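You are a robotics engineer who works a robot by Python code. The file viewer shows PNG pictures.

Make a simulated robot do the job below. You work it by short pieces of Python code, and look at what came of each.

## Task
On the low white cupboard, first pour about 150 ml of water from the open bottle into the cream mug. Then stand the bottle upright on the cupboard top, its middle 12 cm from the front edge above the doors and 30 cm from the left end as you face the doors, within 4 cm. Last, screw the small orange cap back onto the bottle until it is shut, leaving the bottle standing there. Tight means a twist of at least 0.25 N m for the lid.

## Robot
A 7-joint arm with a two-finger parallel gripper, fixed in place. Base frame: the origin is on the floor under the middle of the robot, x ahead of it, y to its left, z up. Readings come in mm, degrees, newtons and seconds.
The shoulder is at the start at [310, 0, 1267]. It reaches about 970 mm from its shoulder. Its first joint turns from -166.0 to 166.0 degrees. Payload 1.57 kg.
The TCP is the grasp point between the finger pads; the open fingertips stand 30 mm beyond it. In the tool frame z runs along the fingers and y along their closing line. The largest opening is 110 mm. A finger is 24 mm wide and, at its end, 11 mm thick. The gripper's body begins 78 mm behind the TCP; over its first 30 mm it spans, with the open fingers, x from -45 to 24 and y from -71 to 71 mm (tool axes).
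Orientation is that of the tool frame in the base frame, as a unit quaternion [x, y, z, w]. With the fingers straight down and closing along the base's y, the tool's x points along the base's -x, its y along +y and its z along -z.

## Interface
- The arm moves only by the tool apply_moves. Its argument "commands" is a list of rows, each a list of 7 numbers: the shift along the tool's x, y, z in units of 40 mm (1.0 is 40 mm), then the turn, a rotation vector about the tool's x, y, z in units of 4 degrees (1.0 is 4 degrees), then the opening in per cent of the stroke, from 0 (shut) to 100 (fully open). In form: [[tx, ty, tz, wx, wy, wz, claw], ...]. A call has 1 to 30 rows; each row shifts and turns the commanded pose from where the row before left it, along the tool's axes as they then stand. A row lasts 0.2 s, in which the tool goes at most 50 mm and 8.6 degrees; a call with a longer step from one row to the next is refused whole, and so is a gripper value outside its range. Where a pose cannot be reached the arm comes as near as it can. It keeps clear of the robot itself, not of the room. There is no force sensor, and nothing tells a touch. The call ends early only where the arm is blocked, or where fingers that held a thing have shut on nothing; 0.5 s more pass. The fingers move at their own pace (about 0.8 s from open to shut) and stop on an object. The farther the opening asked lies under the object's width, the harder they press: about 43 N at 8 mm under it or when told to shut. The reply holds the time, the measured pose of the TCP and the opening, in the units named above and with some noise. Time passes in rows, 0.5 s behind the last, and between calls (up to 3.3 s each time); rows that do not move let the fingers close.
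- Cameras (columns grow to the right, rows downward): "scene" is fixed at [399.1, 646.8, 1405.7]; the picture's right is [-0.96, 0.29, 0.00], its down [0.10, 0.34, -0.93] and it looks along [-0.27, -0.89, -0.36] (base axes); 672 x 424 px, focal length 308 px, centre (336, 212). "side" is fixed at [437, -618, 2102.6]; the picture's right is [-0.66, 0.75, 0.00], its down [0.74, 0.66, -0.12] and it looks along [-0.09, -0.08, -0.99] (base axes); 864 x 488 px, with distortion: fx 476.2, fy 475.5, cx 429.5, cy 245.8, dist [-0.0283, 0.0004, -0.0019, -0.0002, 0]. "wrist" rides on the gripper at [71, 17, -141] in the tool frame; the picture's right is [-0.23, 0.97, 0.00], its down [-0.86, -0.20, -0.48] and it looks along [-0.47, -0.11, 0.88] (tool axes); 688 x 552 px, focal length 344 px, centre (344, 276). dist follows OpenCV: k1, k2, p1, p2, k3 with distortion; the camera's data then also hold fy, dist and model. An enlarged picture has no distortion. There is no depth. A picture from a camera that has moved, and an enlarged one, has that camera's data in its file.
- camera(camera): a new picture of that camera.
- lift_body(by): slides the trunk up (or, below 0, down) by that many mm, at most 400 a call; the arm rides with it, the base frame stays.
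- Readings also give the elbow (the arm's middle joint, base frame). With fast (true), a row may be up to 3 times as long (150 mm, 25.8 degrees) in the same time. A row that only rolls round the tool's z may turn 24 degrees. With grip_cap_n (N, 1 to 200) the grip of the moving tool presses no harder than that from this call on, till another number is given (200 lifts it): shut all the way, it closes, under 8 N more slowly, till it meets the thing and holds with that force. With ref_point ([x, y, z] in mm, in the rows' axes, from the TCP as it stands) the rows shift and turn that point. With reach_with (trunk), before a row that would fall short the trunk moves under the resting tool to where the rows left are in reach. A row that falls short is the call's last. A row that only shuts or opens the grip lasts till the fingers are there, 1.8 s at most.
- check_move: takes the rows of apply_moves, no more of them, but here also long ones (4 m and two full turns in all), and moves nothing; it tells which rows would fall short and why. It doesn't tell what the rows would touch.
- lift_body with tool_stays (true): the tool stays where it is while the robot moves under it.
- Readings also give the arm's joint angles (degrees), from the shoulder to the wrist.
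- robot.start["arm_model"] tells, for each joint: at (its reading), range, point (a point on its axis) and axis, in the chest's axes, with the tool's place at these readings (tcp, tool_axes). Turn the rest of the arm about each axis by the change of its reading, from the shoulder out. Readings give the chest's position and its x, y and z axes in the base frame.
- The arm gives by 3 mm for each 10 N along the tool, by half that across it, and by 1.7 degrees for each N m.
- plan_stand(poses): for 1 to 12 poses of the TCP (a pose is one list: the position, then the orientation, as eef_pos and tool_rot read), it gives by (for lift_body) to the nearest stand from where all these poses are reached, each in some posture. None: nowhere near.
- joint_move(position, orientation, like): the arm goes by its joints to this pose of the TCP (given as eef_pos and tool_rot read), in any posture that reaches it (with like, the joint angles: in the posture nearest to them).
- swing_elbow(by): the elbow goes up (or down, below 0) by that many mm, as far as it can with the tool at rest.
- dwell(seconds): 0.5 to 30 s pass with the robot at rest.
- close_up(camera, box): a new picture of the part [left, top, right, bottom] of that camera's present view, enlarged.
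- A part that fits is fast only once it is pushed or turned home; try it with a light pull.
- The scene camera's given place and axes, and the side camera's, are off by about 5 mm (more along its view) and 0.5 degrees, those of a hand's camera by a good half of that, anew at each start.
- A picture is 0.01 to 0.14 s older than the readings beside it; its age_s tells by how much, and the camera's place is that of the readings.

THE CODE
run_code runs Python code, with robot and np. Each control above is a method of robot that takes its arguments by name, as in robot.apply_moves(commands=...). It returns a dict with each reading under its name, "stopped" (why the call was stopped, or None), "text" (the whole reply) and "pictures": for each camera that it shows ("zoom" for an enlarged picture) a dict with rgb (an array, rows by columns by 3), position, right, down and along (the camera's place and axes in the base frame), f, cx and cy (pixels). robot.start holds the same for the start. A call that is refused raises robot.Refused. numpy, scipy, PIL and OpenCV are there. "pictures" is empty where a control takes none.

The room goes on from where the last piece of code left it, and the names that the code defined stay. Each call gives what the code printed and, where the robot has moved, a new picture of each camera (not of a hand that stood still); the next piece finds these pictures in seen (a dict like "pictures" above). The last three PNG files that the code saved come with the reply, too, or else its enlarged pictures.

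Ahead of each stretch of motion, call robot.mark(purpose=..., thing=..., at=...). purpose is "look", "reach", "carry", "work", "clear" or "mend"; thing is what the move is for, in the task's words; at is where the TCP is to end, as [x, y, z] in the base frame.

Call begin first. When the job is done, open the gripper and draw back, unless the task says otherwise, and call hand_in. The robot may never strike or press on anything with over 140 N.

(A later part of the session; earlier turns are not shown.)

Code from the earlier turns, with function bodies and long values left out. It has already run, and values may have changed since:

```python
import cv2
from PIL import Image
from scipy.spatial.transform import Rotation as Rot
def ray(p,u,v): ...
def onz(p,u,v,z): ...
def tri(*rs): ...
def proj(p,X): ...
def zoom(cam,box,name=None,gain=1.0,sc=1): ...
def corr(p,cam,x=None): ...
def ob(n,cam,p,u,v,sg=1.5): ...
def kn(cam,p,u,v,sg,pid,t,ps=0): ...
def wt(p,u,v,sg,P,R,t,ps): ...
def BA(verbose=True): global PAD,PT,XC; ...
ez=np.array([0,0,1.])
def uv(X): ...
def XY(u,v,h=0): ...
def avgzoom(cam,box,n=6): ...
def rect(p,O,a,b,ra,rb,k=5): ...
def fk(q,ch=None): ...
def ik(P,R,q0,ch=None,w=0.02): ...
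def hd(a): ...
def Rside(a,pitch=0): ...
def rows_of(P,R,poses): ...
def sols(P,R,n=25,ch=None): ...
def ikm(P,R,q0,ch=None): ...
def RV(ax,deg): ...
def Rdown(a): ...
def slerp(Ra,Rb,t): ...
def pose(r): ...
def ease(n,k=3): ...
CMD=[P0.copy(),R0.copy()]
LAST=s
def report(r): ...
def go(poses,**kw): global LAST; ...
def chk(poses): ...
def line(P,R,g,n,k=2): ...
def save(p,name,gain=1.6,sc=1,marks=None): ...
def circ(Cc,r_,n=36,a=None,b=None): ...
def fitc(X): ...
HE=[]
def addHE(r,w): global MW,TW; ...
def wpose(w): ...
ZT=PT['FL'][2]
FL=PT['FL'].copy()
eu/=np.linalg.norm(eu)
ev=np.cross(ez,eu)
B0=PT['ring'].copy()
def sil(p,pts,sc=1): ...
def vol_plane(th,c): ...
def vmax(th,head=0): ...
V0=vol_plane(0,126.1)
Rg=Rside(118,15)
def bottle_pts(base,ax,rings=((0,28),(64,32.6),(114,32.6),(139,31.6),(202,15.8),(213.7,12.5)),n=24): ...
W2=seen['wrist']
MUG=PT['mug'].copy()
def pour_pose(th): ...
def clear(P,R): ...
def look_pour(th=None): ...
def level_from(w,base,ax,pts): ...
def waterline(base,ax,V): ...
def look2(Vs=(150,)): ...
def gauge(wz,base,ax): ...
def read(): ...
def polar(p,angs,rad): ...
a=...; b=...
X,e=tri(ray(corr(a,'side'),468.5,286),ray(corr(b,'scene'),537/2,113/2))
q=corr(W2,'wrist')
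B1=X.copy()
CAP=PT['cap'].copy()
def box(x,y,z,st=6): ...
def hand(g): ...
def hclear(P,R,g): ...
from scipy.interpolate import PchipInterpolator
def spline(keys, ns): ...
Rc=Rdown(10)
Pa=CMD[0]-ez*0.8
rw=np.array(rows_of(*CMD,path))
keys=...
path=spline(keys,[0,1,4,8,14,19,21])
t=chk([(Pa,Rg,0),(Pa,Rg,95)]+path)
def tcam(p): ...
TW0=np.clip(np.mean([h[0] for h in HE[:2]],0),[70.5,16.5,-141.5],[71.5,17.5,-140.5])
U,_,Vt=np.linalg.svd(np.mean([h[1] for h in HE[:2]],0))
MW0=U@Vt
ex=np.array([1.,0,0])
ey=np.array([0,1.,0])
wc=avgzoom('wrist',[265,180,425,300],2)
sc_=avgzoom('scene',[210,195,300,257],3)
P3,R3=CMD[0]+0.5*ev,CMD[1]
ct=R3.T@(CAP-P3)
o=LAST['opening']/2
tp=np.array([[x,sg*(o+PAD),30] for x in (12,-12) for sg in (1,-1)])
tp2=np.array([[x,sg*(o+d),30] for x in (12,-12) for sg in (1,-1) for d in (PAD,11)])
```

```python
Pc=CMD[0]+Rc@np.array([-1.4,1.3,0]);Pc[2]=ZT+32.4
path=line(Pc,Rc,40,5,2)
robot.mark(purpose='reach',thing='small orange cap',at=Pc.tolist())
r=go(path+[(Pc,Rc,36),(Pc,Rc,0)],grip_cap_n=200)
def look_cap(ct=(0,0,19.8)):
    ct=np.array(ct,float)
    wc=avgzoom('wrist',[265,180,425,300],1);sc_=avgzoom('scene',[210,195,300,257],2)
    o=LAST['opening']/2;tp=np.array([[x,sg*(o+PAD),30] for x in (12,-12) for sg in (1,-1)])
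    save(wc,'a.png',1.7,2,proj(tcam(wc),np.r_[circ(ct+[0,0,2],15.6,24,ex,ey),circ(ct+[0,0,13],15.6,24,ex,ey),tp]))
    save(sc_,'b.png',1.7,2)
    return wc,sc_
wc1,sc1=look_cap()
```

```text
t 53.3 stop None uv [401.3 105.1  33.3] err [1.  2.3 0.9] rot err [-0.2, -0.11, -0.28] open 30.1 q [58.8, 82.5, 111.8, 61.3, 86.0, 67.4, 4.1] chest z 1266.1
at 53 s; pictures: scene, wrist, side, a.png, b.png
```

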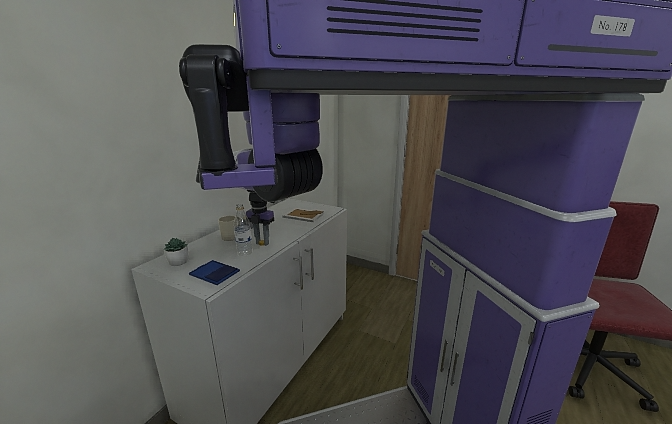

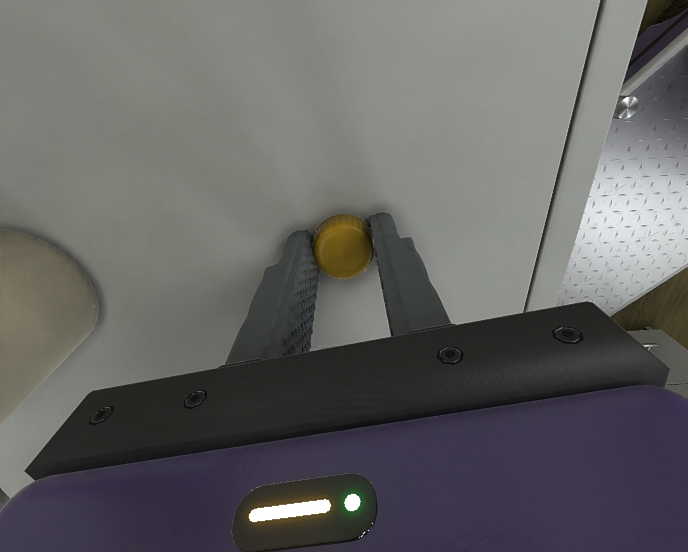

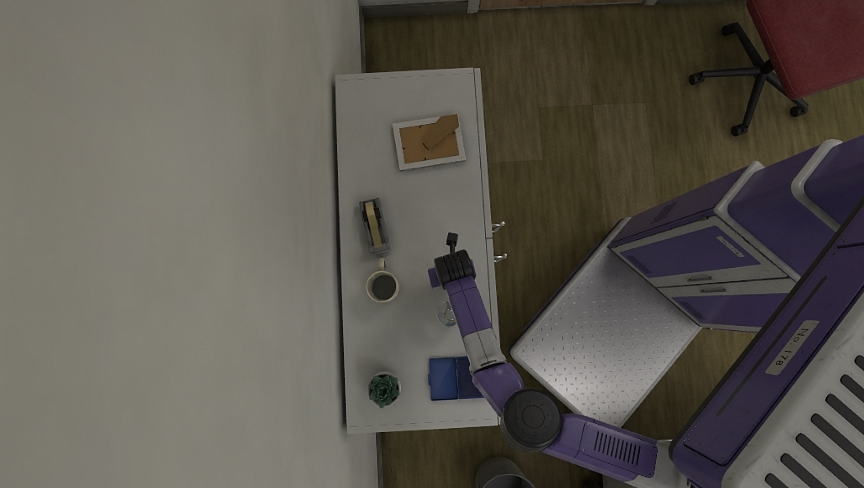

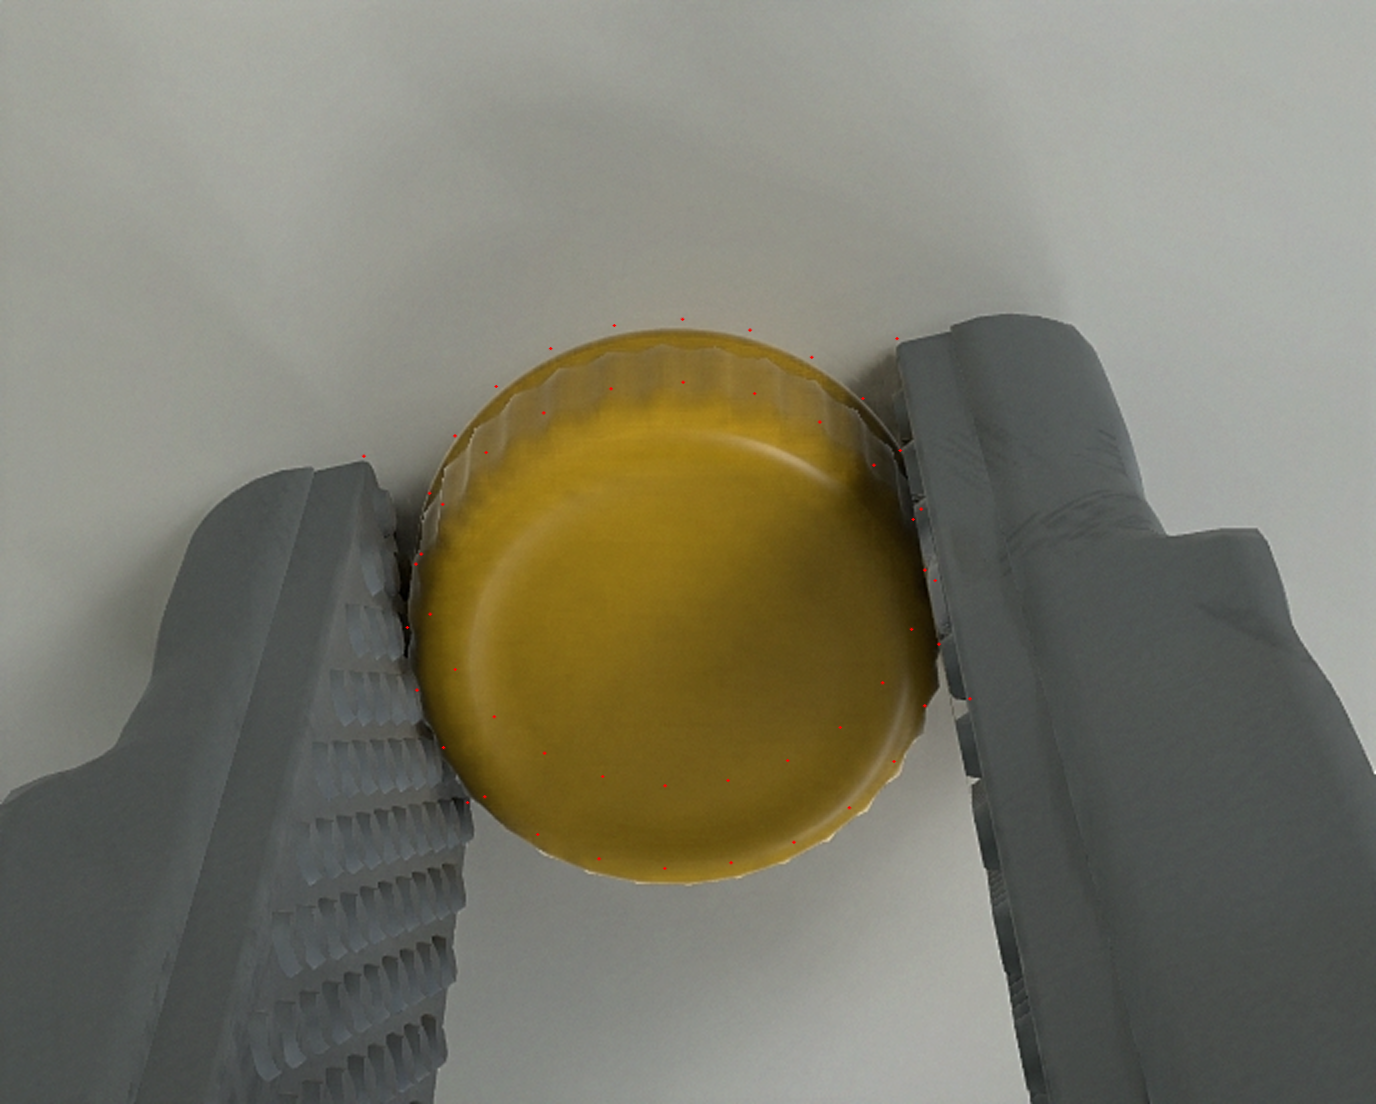

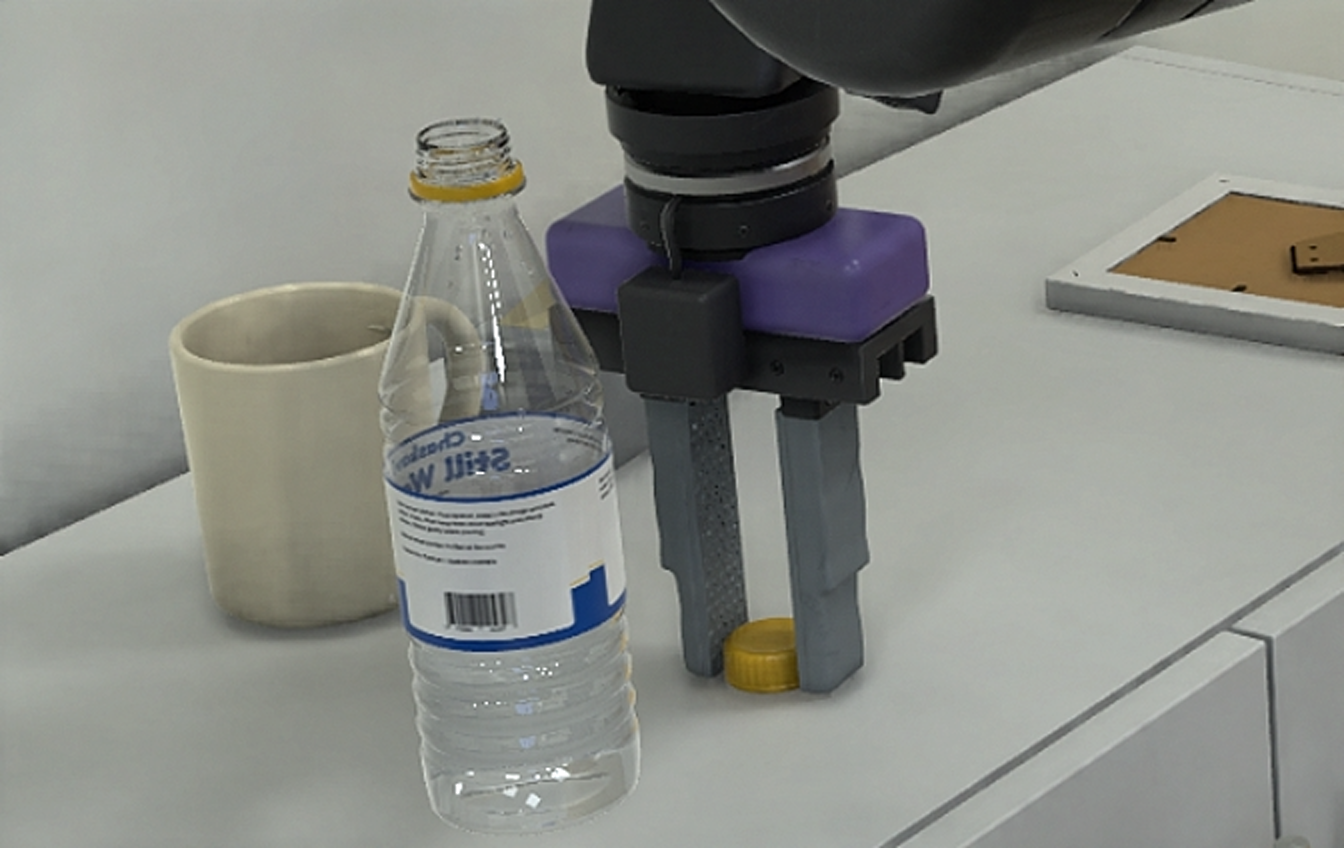

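```python
X,e=tri(ray(corr(a,'side'),468.5,286),ray(corr(sc1,'scene'),467/2,179/2));print('ring',uv(X),e)
OFF=Pc-CAP;OFF[2]=0;print('cmd minus measured at cap',uv(FL+OFF))
Ph=B1+OFF*0.7+ez*255
u0,v0,_=uv(Pc);u1,v1,_=uv(Ph)
ns=[0,2,6,10,14,18,21,23]
f=PchipInterpolator(ns,[[u0,v0,32.4],[u0+1,v0,52],[u0+2,v0,135],[u0-5,v0,210],[u0-32,v0+3,257],[u1+20,v1-2,267],[u1+2,v1,261],[u1,v1,255]])
ang=10+160*ease(23,2)
path=[(XY(*f(i+1)),Rdown(ang[i]),0) for i in range(23)]
print([hclear(P,R,28)[0] for P,R,g in path])
t=chk(path);print(t)
if t.startswith('every') and min(hclear(P,R,28)[0] for P,R,g in path[:19])>12:
    robot.mark(purpose='carry',thing='small orange cap',at=Ph.tolist())
    r=go(path);print(r['text'])
    wc2=avgzoom('wrist',[265,170,425,290],1);sc2=avgzoom('scene',[215,183,271,218],4)
    save(wc2,'a.png',1.7,2);save(sc2,'b.png',1.7,2)
```

```text
ring [302.3 114.4 201. ] [0.1, 0.1]
cmd minus measured at cap [-1.1 -1.5  0. ]
[18, 18, 22, 32, 31, 26, 30, 35, 40, 44, 41, 34, 26, 21, 19, 20, 22, 23, 22, 20, 17, 14, 11]
every row is in reach
t 58.3 stop None uv [302.2 113.8 255. ] err [ 0.8  0.4 -0. ] rot err [0.18, 0.18, -0.16] open 30.1 q [42.2, 111.9, 112.8, 86.2, 65.2, 70.7, -154.7] chest z 1265.5
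time_s: 58.3
eef_pos: [424.3, -566.5, 1052.8]
tool_rot: [0.953, 0.302, 0.001, -0.002]
opening: 30.1
joint angles: [42.2, 111.9, 112.8, 86.2, 65.2, 70.7, -154.7]
elbow: [553.7, -268.6, 1395.5]
joints allow a turn about the tool's z of: [330.0, -20.0]
trunk travel left (down, up): [-442.0, 168.0]
chest position: [311.3, -1.0, 1265.5]
chest axes: [[1.0, 0.0, -0.0005], [0.0, 1.0, 0.0009], [0.0005, -0.0009, 1.0]]
at 58 s; pictures: scene, wrist, side, a.png, b.png
```

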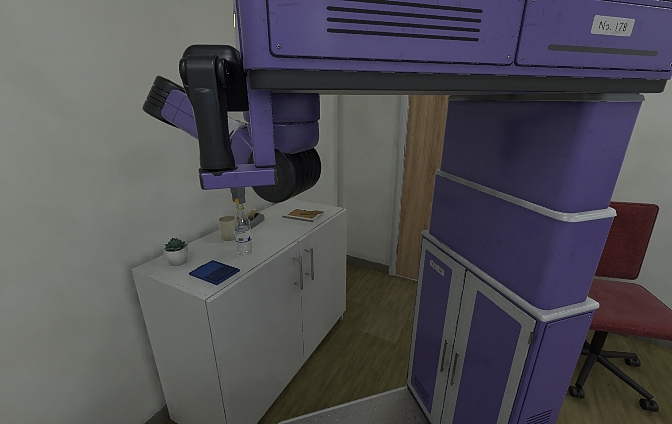

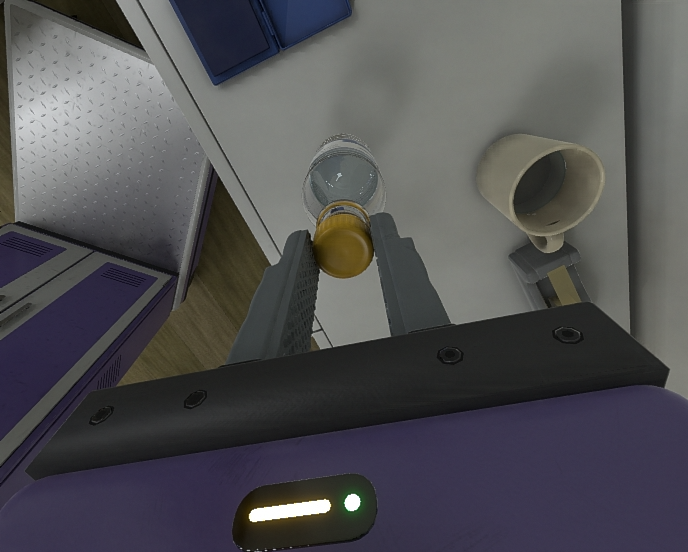

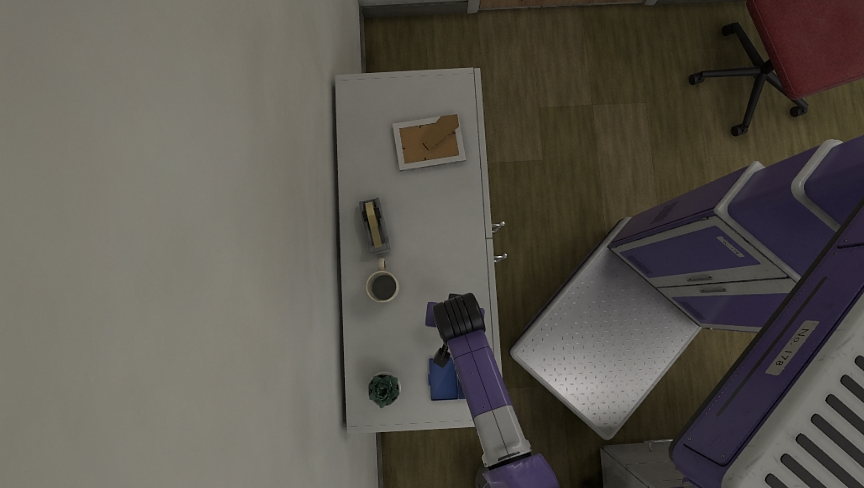

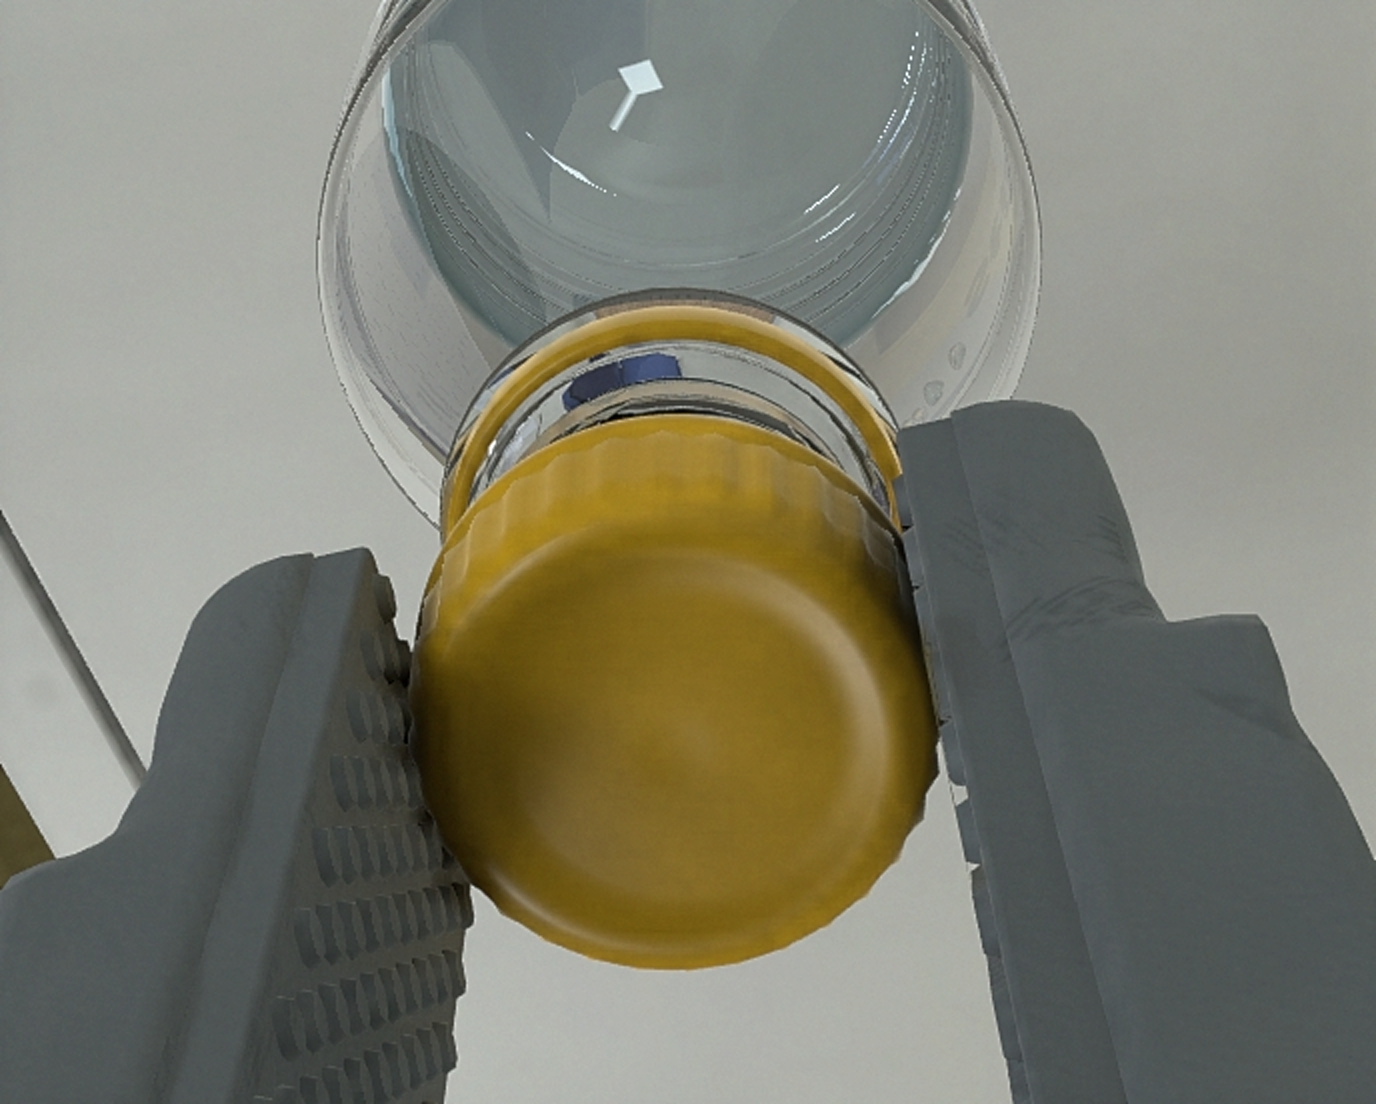

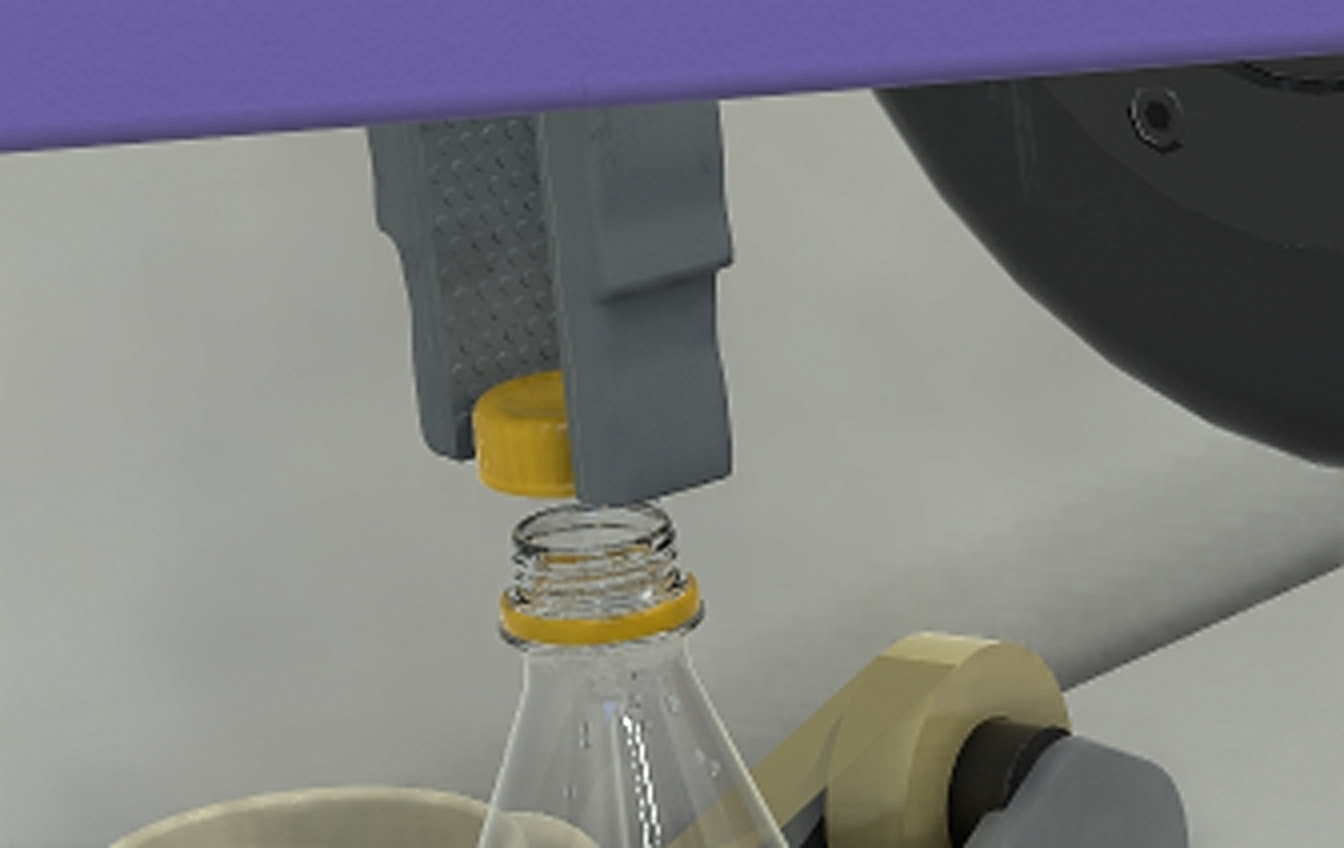

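```python
def onplane_t(p,pts,z):
    q=tcam(p);return np.array([onz(q,u/2,v/2,z) for u,v in pts])
capb=[(445,545),(490,482),(560,437),(620,419),(680,414),(740,421),(800,447),(860,492),(895,533)]
fl=[(441,500),(452,440),(490,373),(550,322),(620,293),(680,287),(750,298),(820,335),(870,385),(897,428)]
print('cap',fitc(onplane_t(wc2,capb,32.9)))
for z in (55,56,57,58):print('flange',z,fitc(onplane_t(wc2,fl,z)))
q=corr(sc2,'scene');dv=B1-q['position'];dv[2]=0;dv/=np.linalg.norm(dv);sv=np.cross(dv,ez)
def neck_im(p):
    im=np.clip((rect(corr(p,'scene'),B1,sv,ez,(-32,32),(185,250),12)-10)*1.9,0,255).astype(np.uint8)
    for h in range(190,250,5):
        y=int((250-h)*12);cv2.line(im,(0,y),(25,y),(255,0,0),1);cv2.putText(im,str(h),(28,y+4),0,0.45,(255,0,0),1)
    for a_ in (-15.7,0,15.7):
        x=int((a_+32)*12-4);im[::6,x]=(255,0,0)
    return im
Image.fromarray(neck_im(sc2)).save('a.png');print('sv in tool',CMD[1].T@sv*100)
```

```text
cap (array([-0.7, -0.3, 32.9]), np.float64(15.772186970673708))
flange 55 (array([ 0.1,  0.2, 55. ]), np.float64(16.143180707345756))
flange 56 (array([-0.3,  0.1, 56. ]), np.float64(16.22752476749165))
flange 57 (array([-0.7,  0.1, 57. ]), np.float64(16.311868827637525))
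flange 58 (array([-1., -0., 58.]), np.float64(16.39621288778341))
sv in tool [-83.2 -55.4   0. ]
at 58 s; pictures: a.png
```

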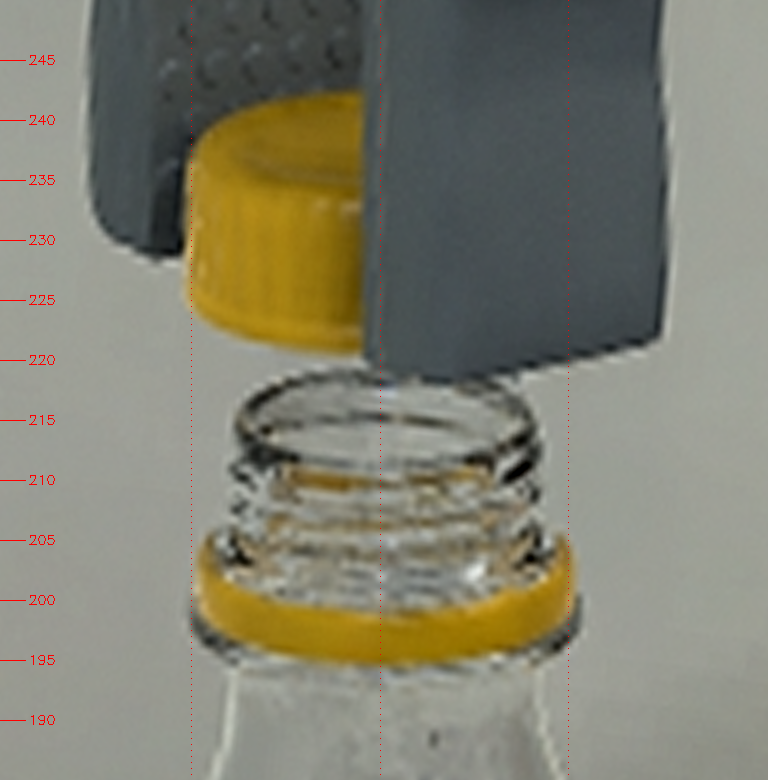

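```python
Rs=CMD[1].copy();Ph0=CMD[0].copy()
Ps=Ph0+Rs@np.array([-1.0,0.15,0])
path=[(Ps-ez*d,Rs,0) for d in (2.5,6,9.5,12.5,15,17,18.5,19.5)]
robot.mark(purpose='carry',thing='small orange cap',at=path[-1][0].tolist())
r=go(path)
def look_neck():
    w=avgzoom('wrist',[255,120,435,290],1);c=avgzoom('scene',[215,183,271,218],3);c2=avgzoom('scene',[200,195,290,257],1)
    save(w,'a.png',1.7,2);Image.fromarray(neck_im(c)).save('b.png');save(c2,'c.png',1.7,2);return w,c,c2
N1=look_neck()
```

```text
t 60.1 stop None uv [302.4 113.3 239.2] err [-0.  -0.1  3.7] rot err [0.07, 0.14, -0.02] open 30.1 q [42.5, 110.6, 113.8, 86.3, 66.4, 69.3, -155.0] chest z 1265.6
at 60 s; pictures: scene, wrist, side, a.png, b.png, c.png
```

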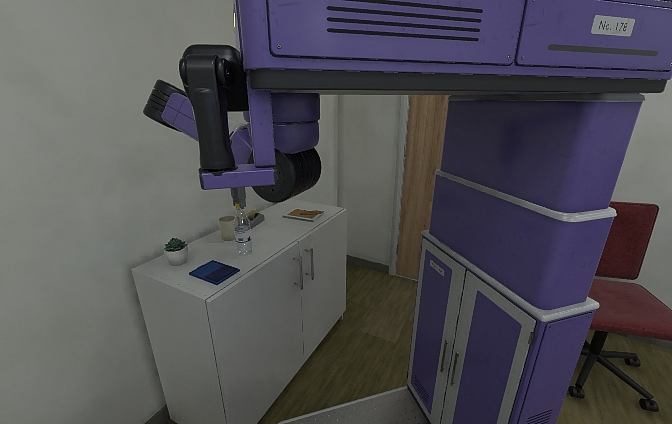

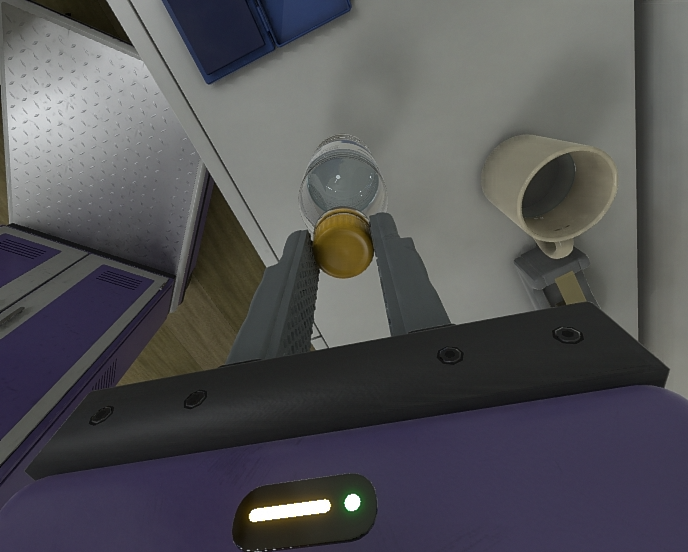

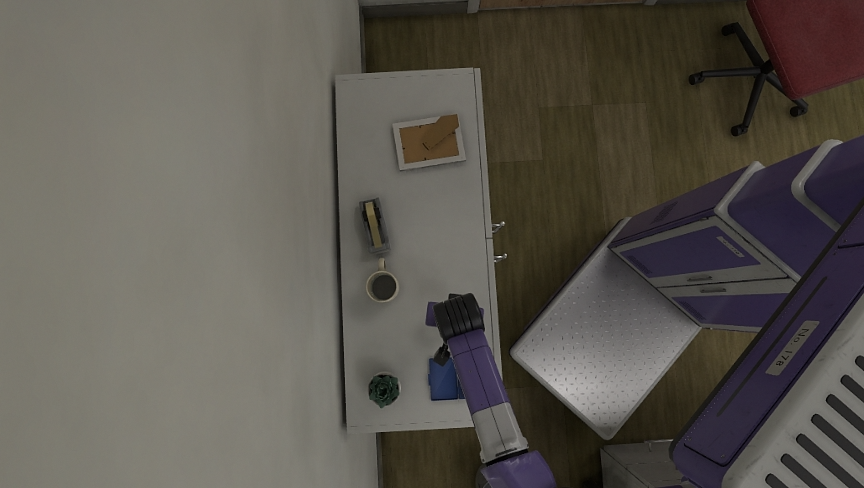

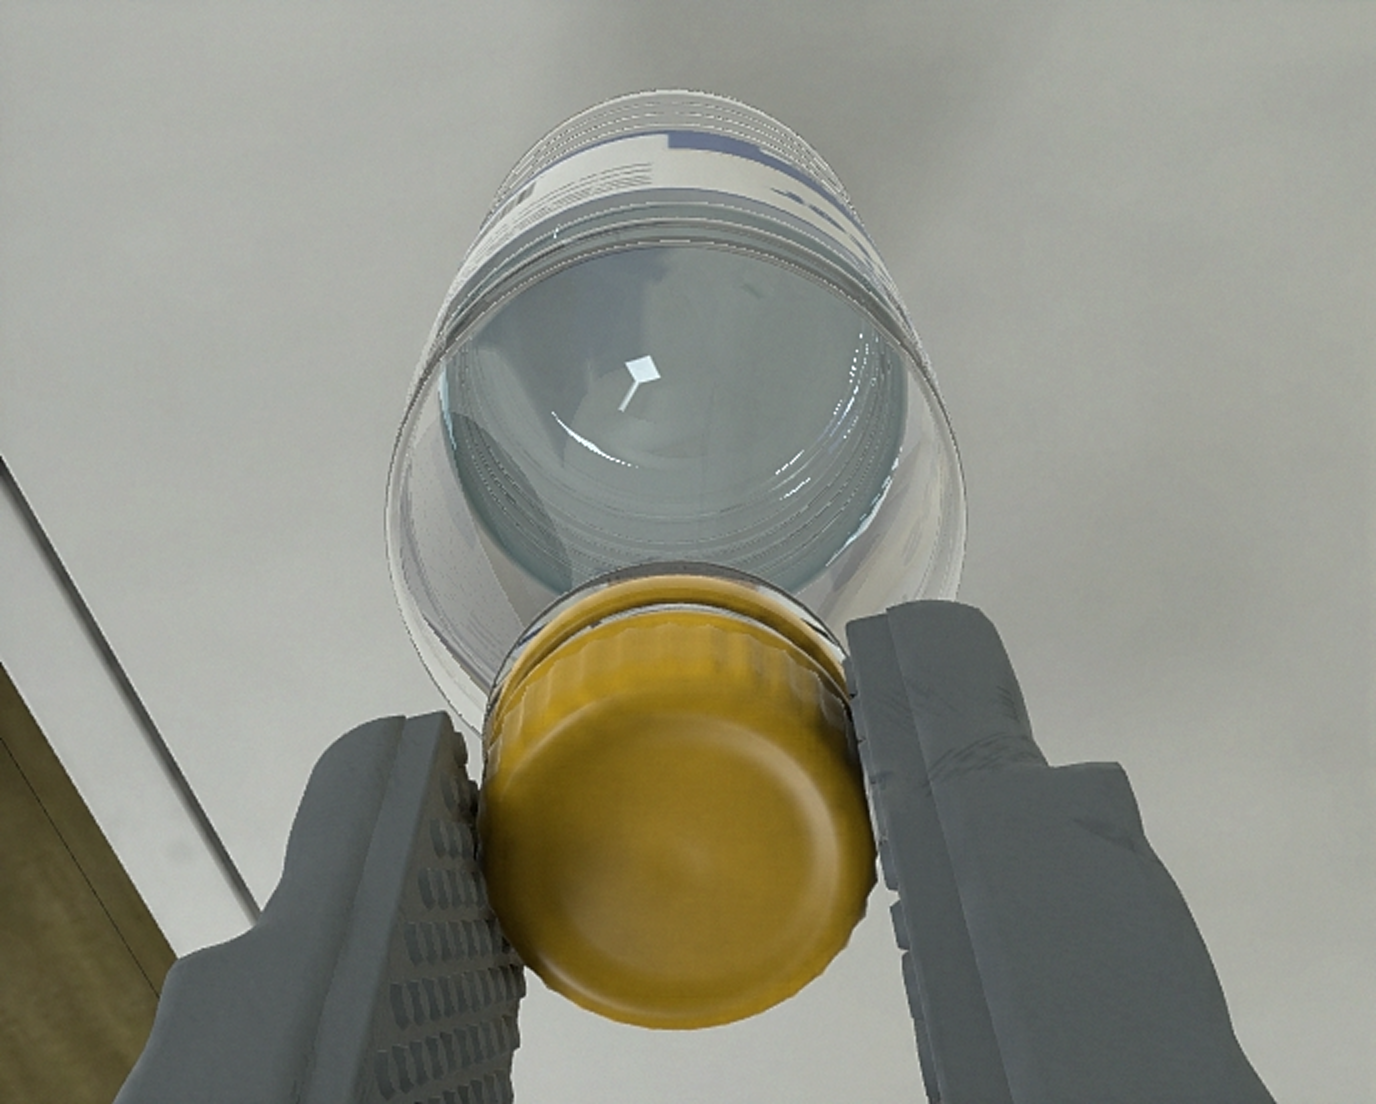

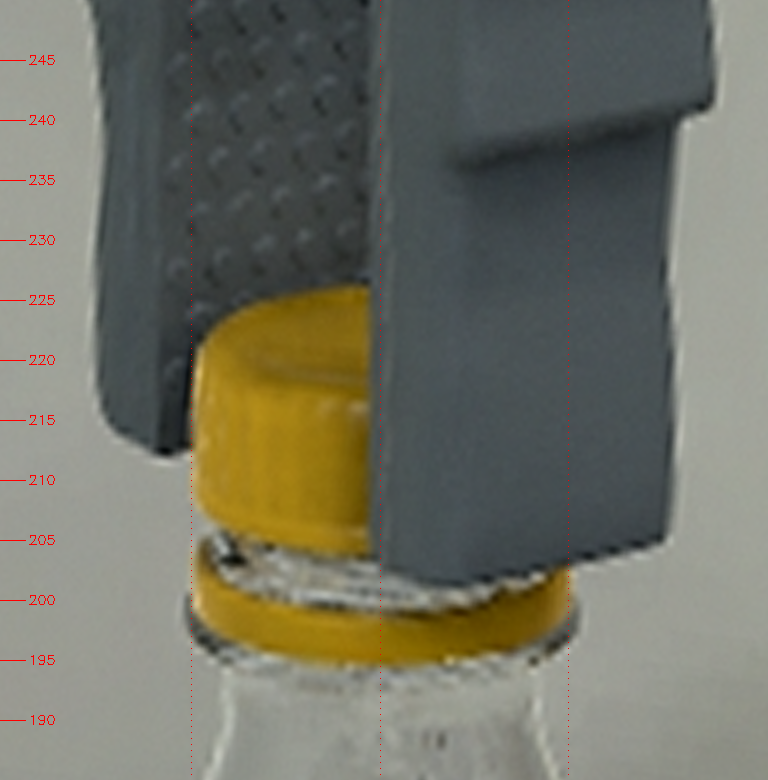

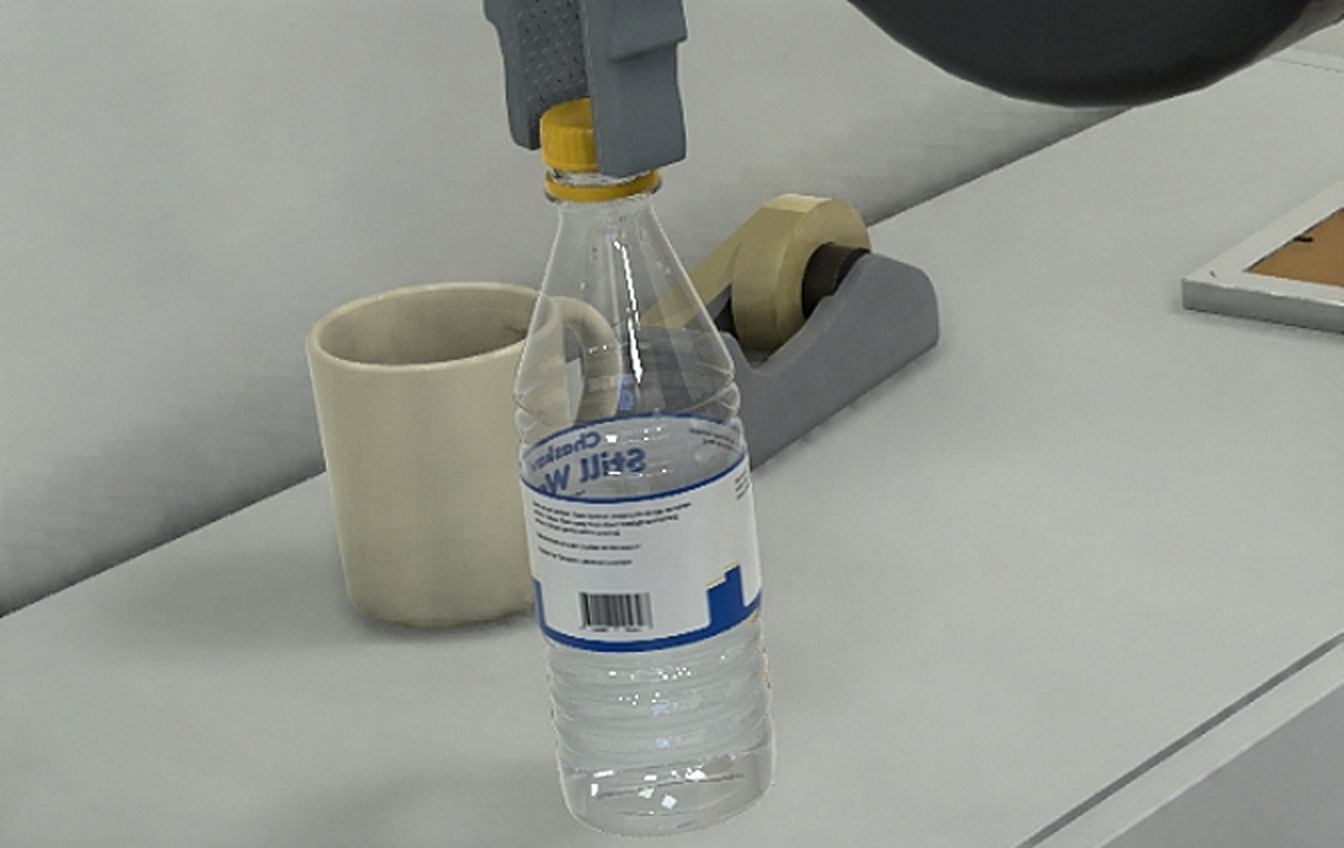

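```python
def RZ(d): return Rot.from_euler('z',d,degrees=True).as_matrix()
def go_rows(rows,check=True,**kw):
    global LAST
    rows=[[float(x) for x in r_] for r_ in rows]
    if check:
        t=robot.check_move(commands=rows)['text']
        if not t.startswith('every'): print(t);return None
    r=robot.apply_moves(commands=rows,**kw)
    for w in rows:
        CMD[0]=CMD[0]+CMD[1]@np.array(w[:3])*40;CMD[1]=CMD[1]@Rot.from_rotvec(np.radians(np.array(w[3:6])*4)).as_matrix()
    LAST=r;report(r);print(r.get("joints allow a turn about the tool's z of"))
    if r['stopped']: print(r['text'])
    return r
def row(dz=0,deg=0,g=0,dx=0,dy=0): return [dx/40,dy/40,dz/40,0,0,deg/4,g]
robot.mark(purpose='work',thing='screw the small orange cap onto the bottle',at=(CMD[0]-ez*2.5).tolist())
r=go_rows([row(1.2,4),row(1.3,8),row(0,14)]+[row(0,20)]*13+[row(0,16),row(0,10),row(0,4)])
if r: N2=look_neck()
```

```text
t 64.3 stop None uv [304.1 113.6 236.4] err [1.7 0.2 3.4] rot err [-0.09, -0.07, -0.53] open 30.1 q [38.7, 95.4, 94.7, 86.4, 84.5, 85.6, 155.9] chest z 1265.5
[10.0, -330.0]
at 64 s; pictures: scene, wrist, side, a.png, b.png, c.png
```

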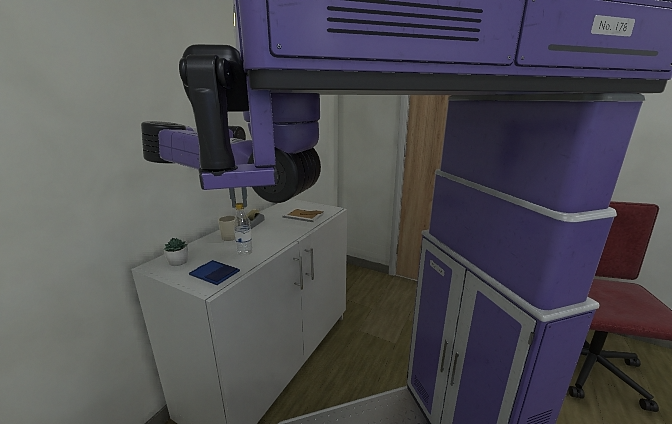

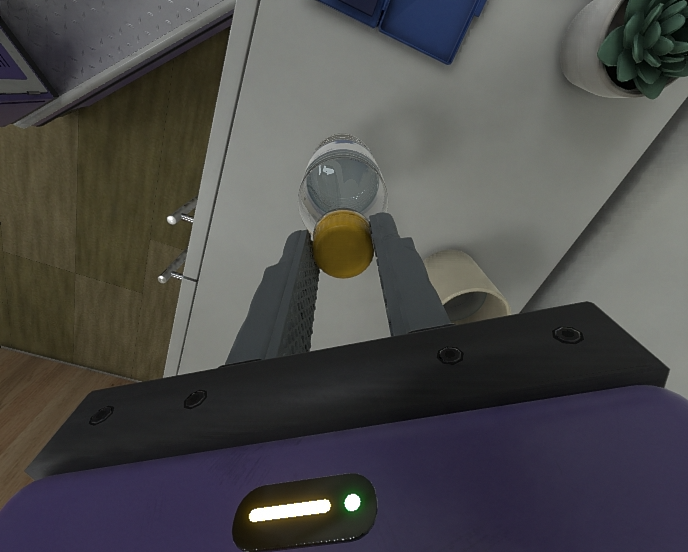

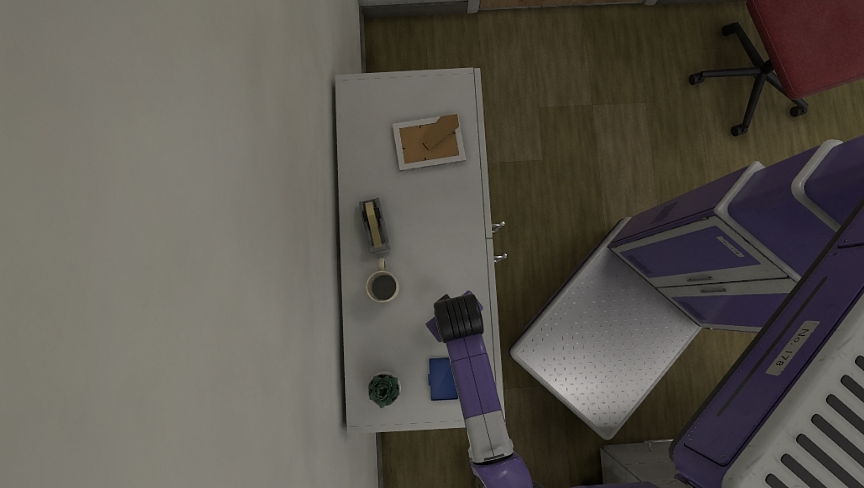

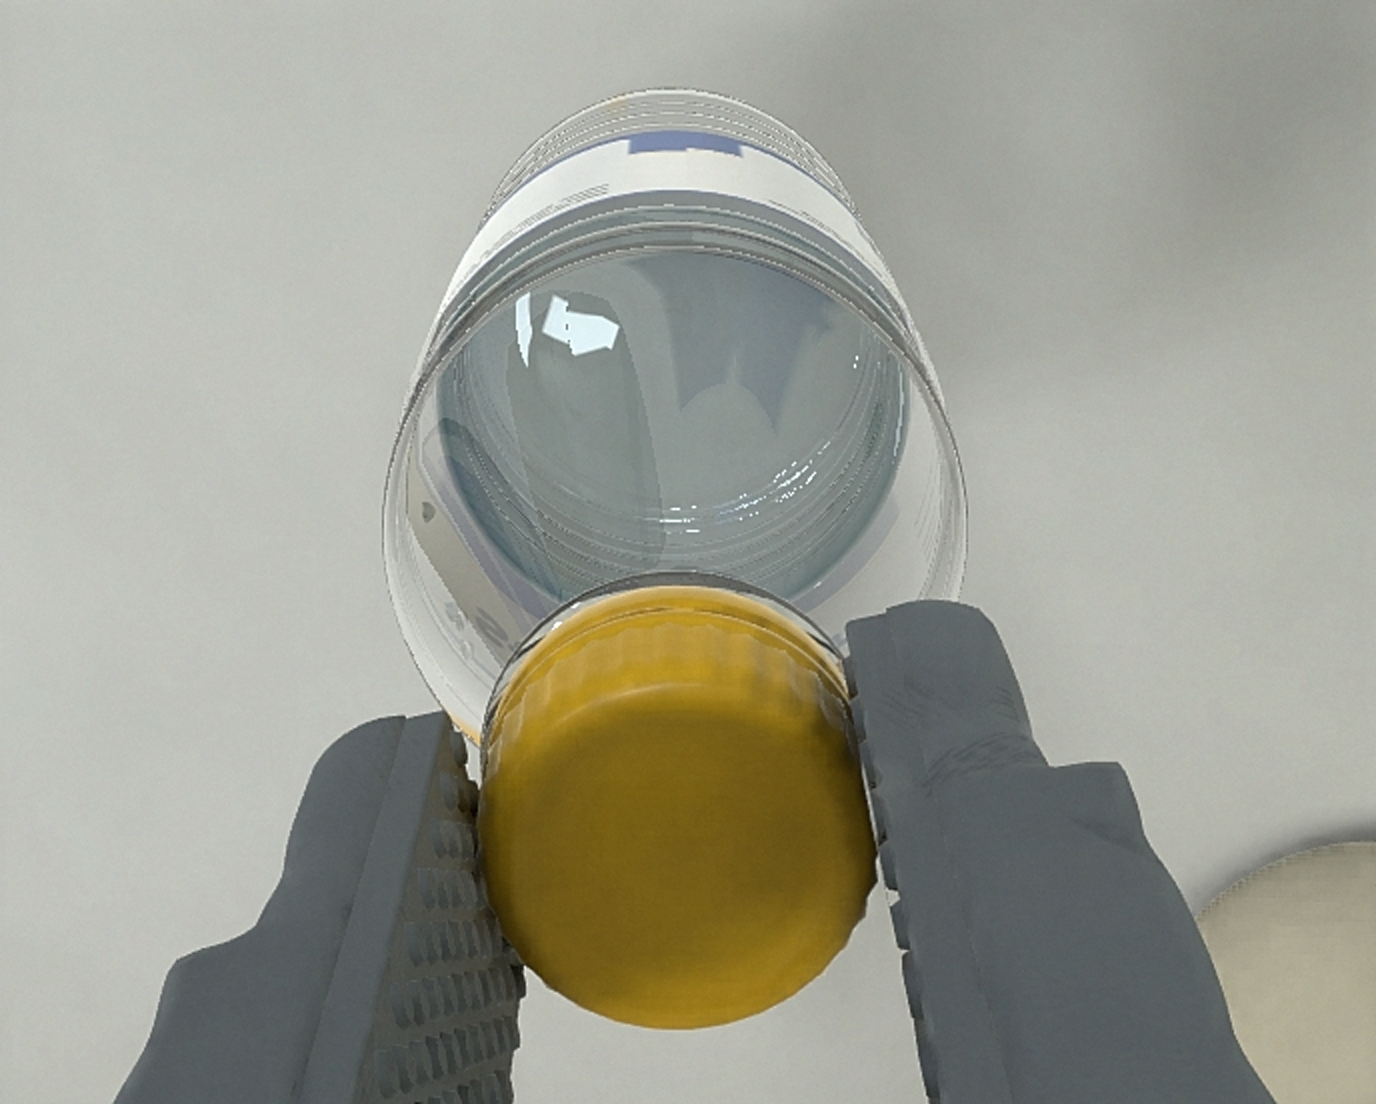

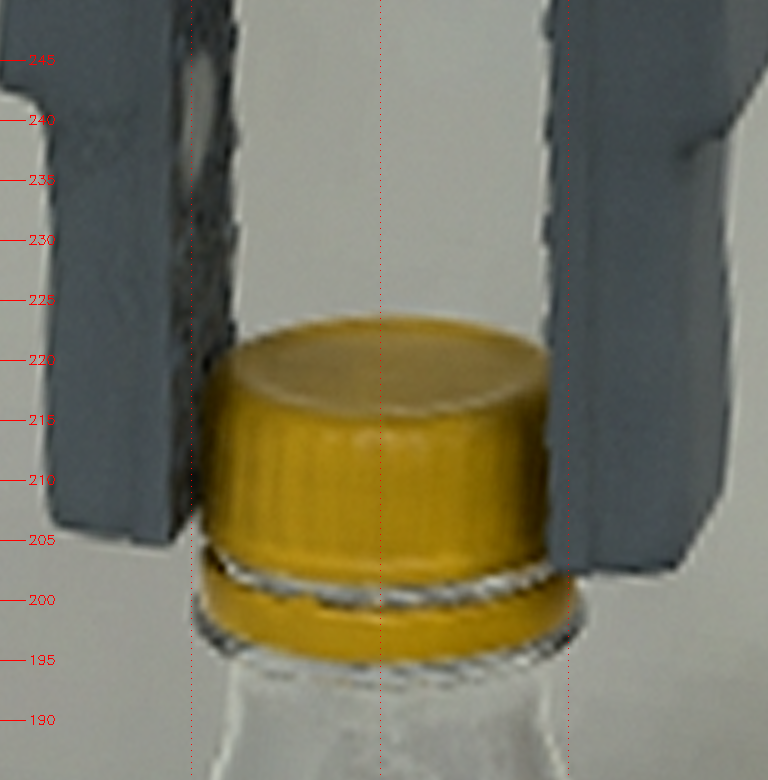

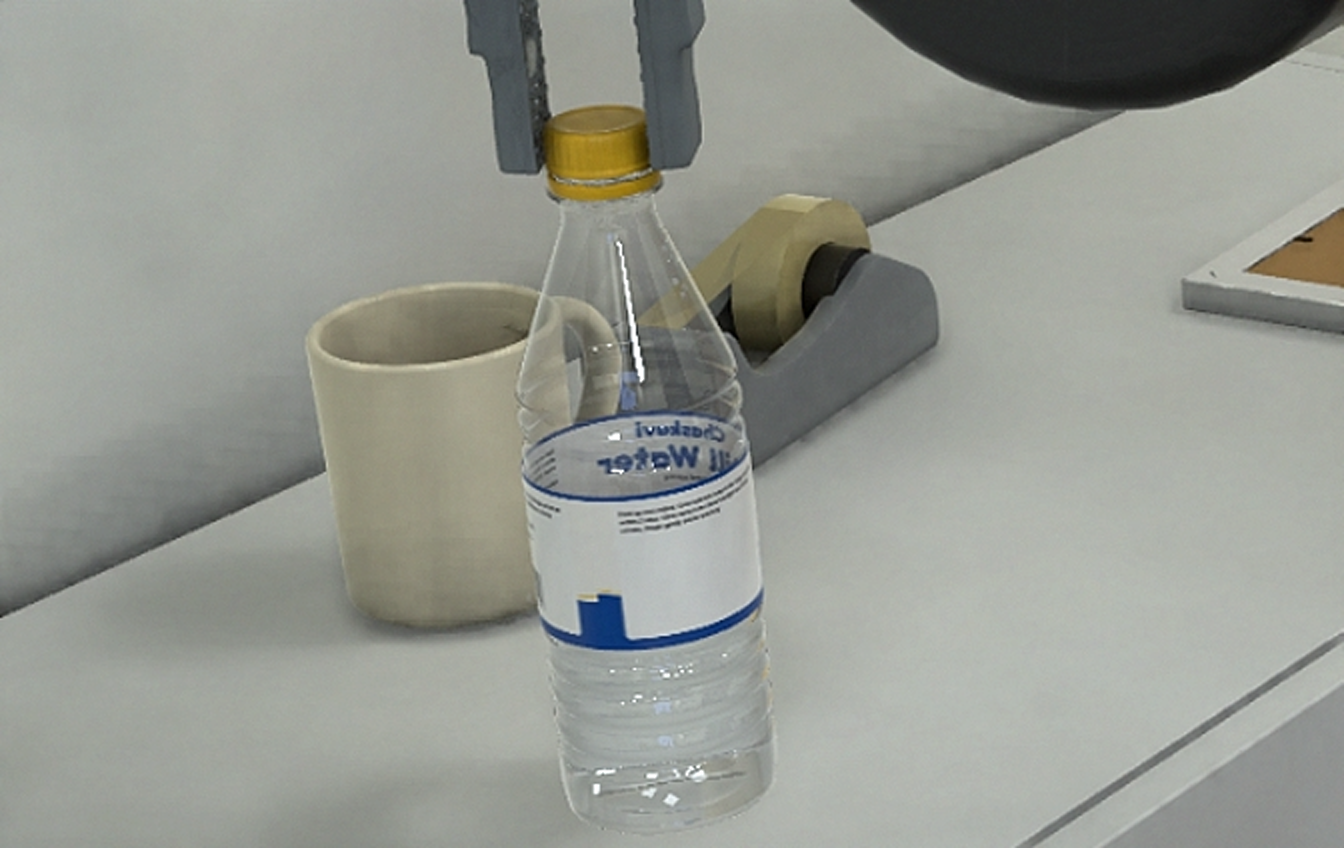

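```python
def unwrap(p):
    q=corr(p,'scene');A=np.radians(np.arange(-75,75,0.25));H=np.arange(114,62,-0.25)
    X=B1+32.6*(np.sin(A)[None,:,None]*sv-np.cos(A)[None,:,None]*dv)+H[:,None,None]*ez
    U=proj(q,X.reshape(-1,3)).reshape(len(H),len(A),2).astype(np.float32)
    im=np.clip(cv2.remap(p['rgb'].astype(np.float32),U[...,0],U[...,1],cv2.INTER_CUBIC)*1.8,0,255).astype(np.uint8)
    for a_ in range(-70,71,10):
        x=int((a_+75)*4);cv2.line(im,(x,0),(x,10),(255,0,0),1);cv2.putText(im,str(a_),(x-10,22),0,0.35,(255,0,0),1)
    return im
robot.mark(purpose='work',thing='screw the small orange cap onto the bottle',at=(CMD[0]+ez*2.6).tolist())
r=go_rows([row(-2.6),row(g=40)]+[row(0,-d,40) for d in (14,22,22,22,14,6)]+[row(0,0,36),row(g=0)])
N3=look_neck()
if r and not r['stopped'] and 28<r['opening']<32:
    r=go_rows([row(4),row(4),row(3,1),row(1,4)]+[row(0,10)]*7+[row(0,5)])
    N4=look_neck()
    Image.fromarray(np.vstack([unwrap(n[2]) for n in (N1,N2,N3,N4)])).save('c.png')
```

```text
t 67.4 stop None uv [301.2 114.8 236.3] err [-1.2  1.4  0.7] rot err [-0.11, 0.0, -0.31] open 30.1 q [38.8, 98.1, 97.9, 86.2, 81.2, 82.7, 56.8] chest z 1265.4
[110.0, -230.0]
t 70.3 stop None uv [303.  113.8 236.6] err [ 0.5  0.4 13. ] rot err [0.16, 0.01, -0.4] open 30.1 q [38.8, 95.9, 95.4, 86.1, 83.7, 85.0, 136.4] chest z 1266.6
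[30.0, -310.0]
at 70 s; pictures: scene, wrist, side, a.png, b.png, c.png
```

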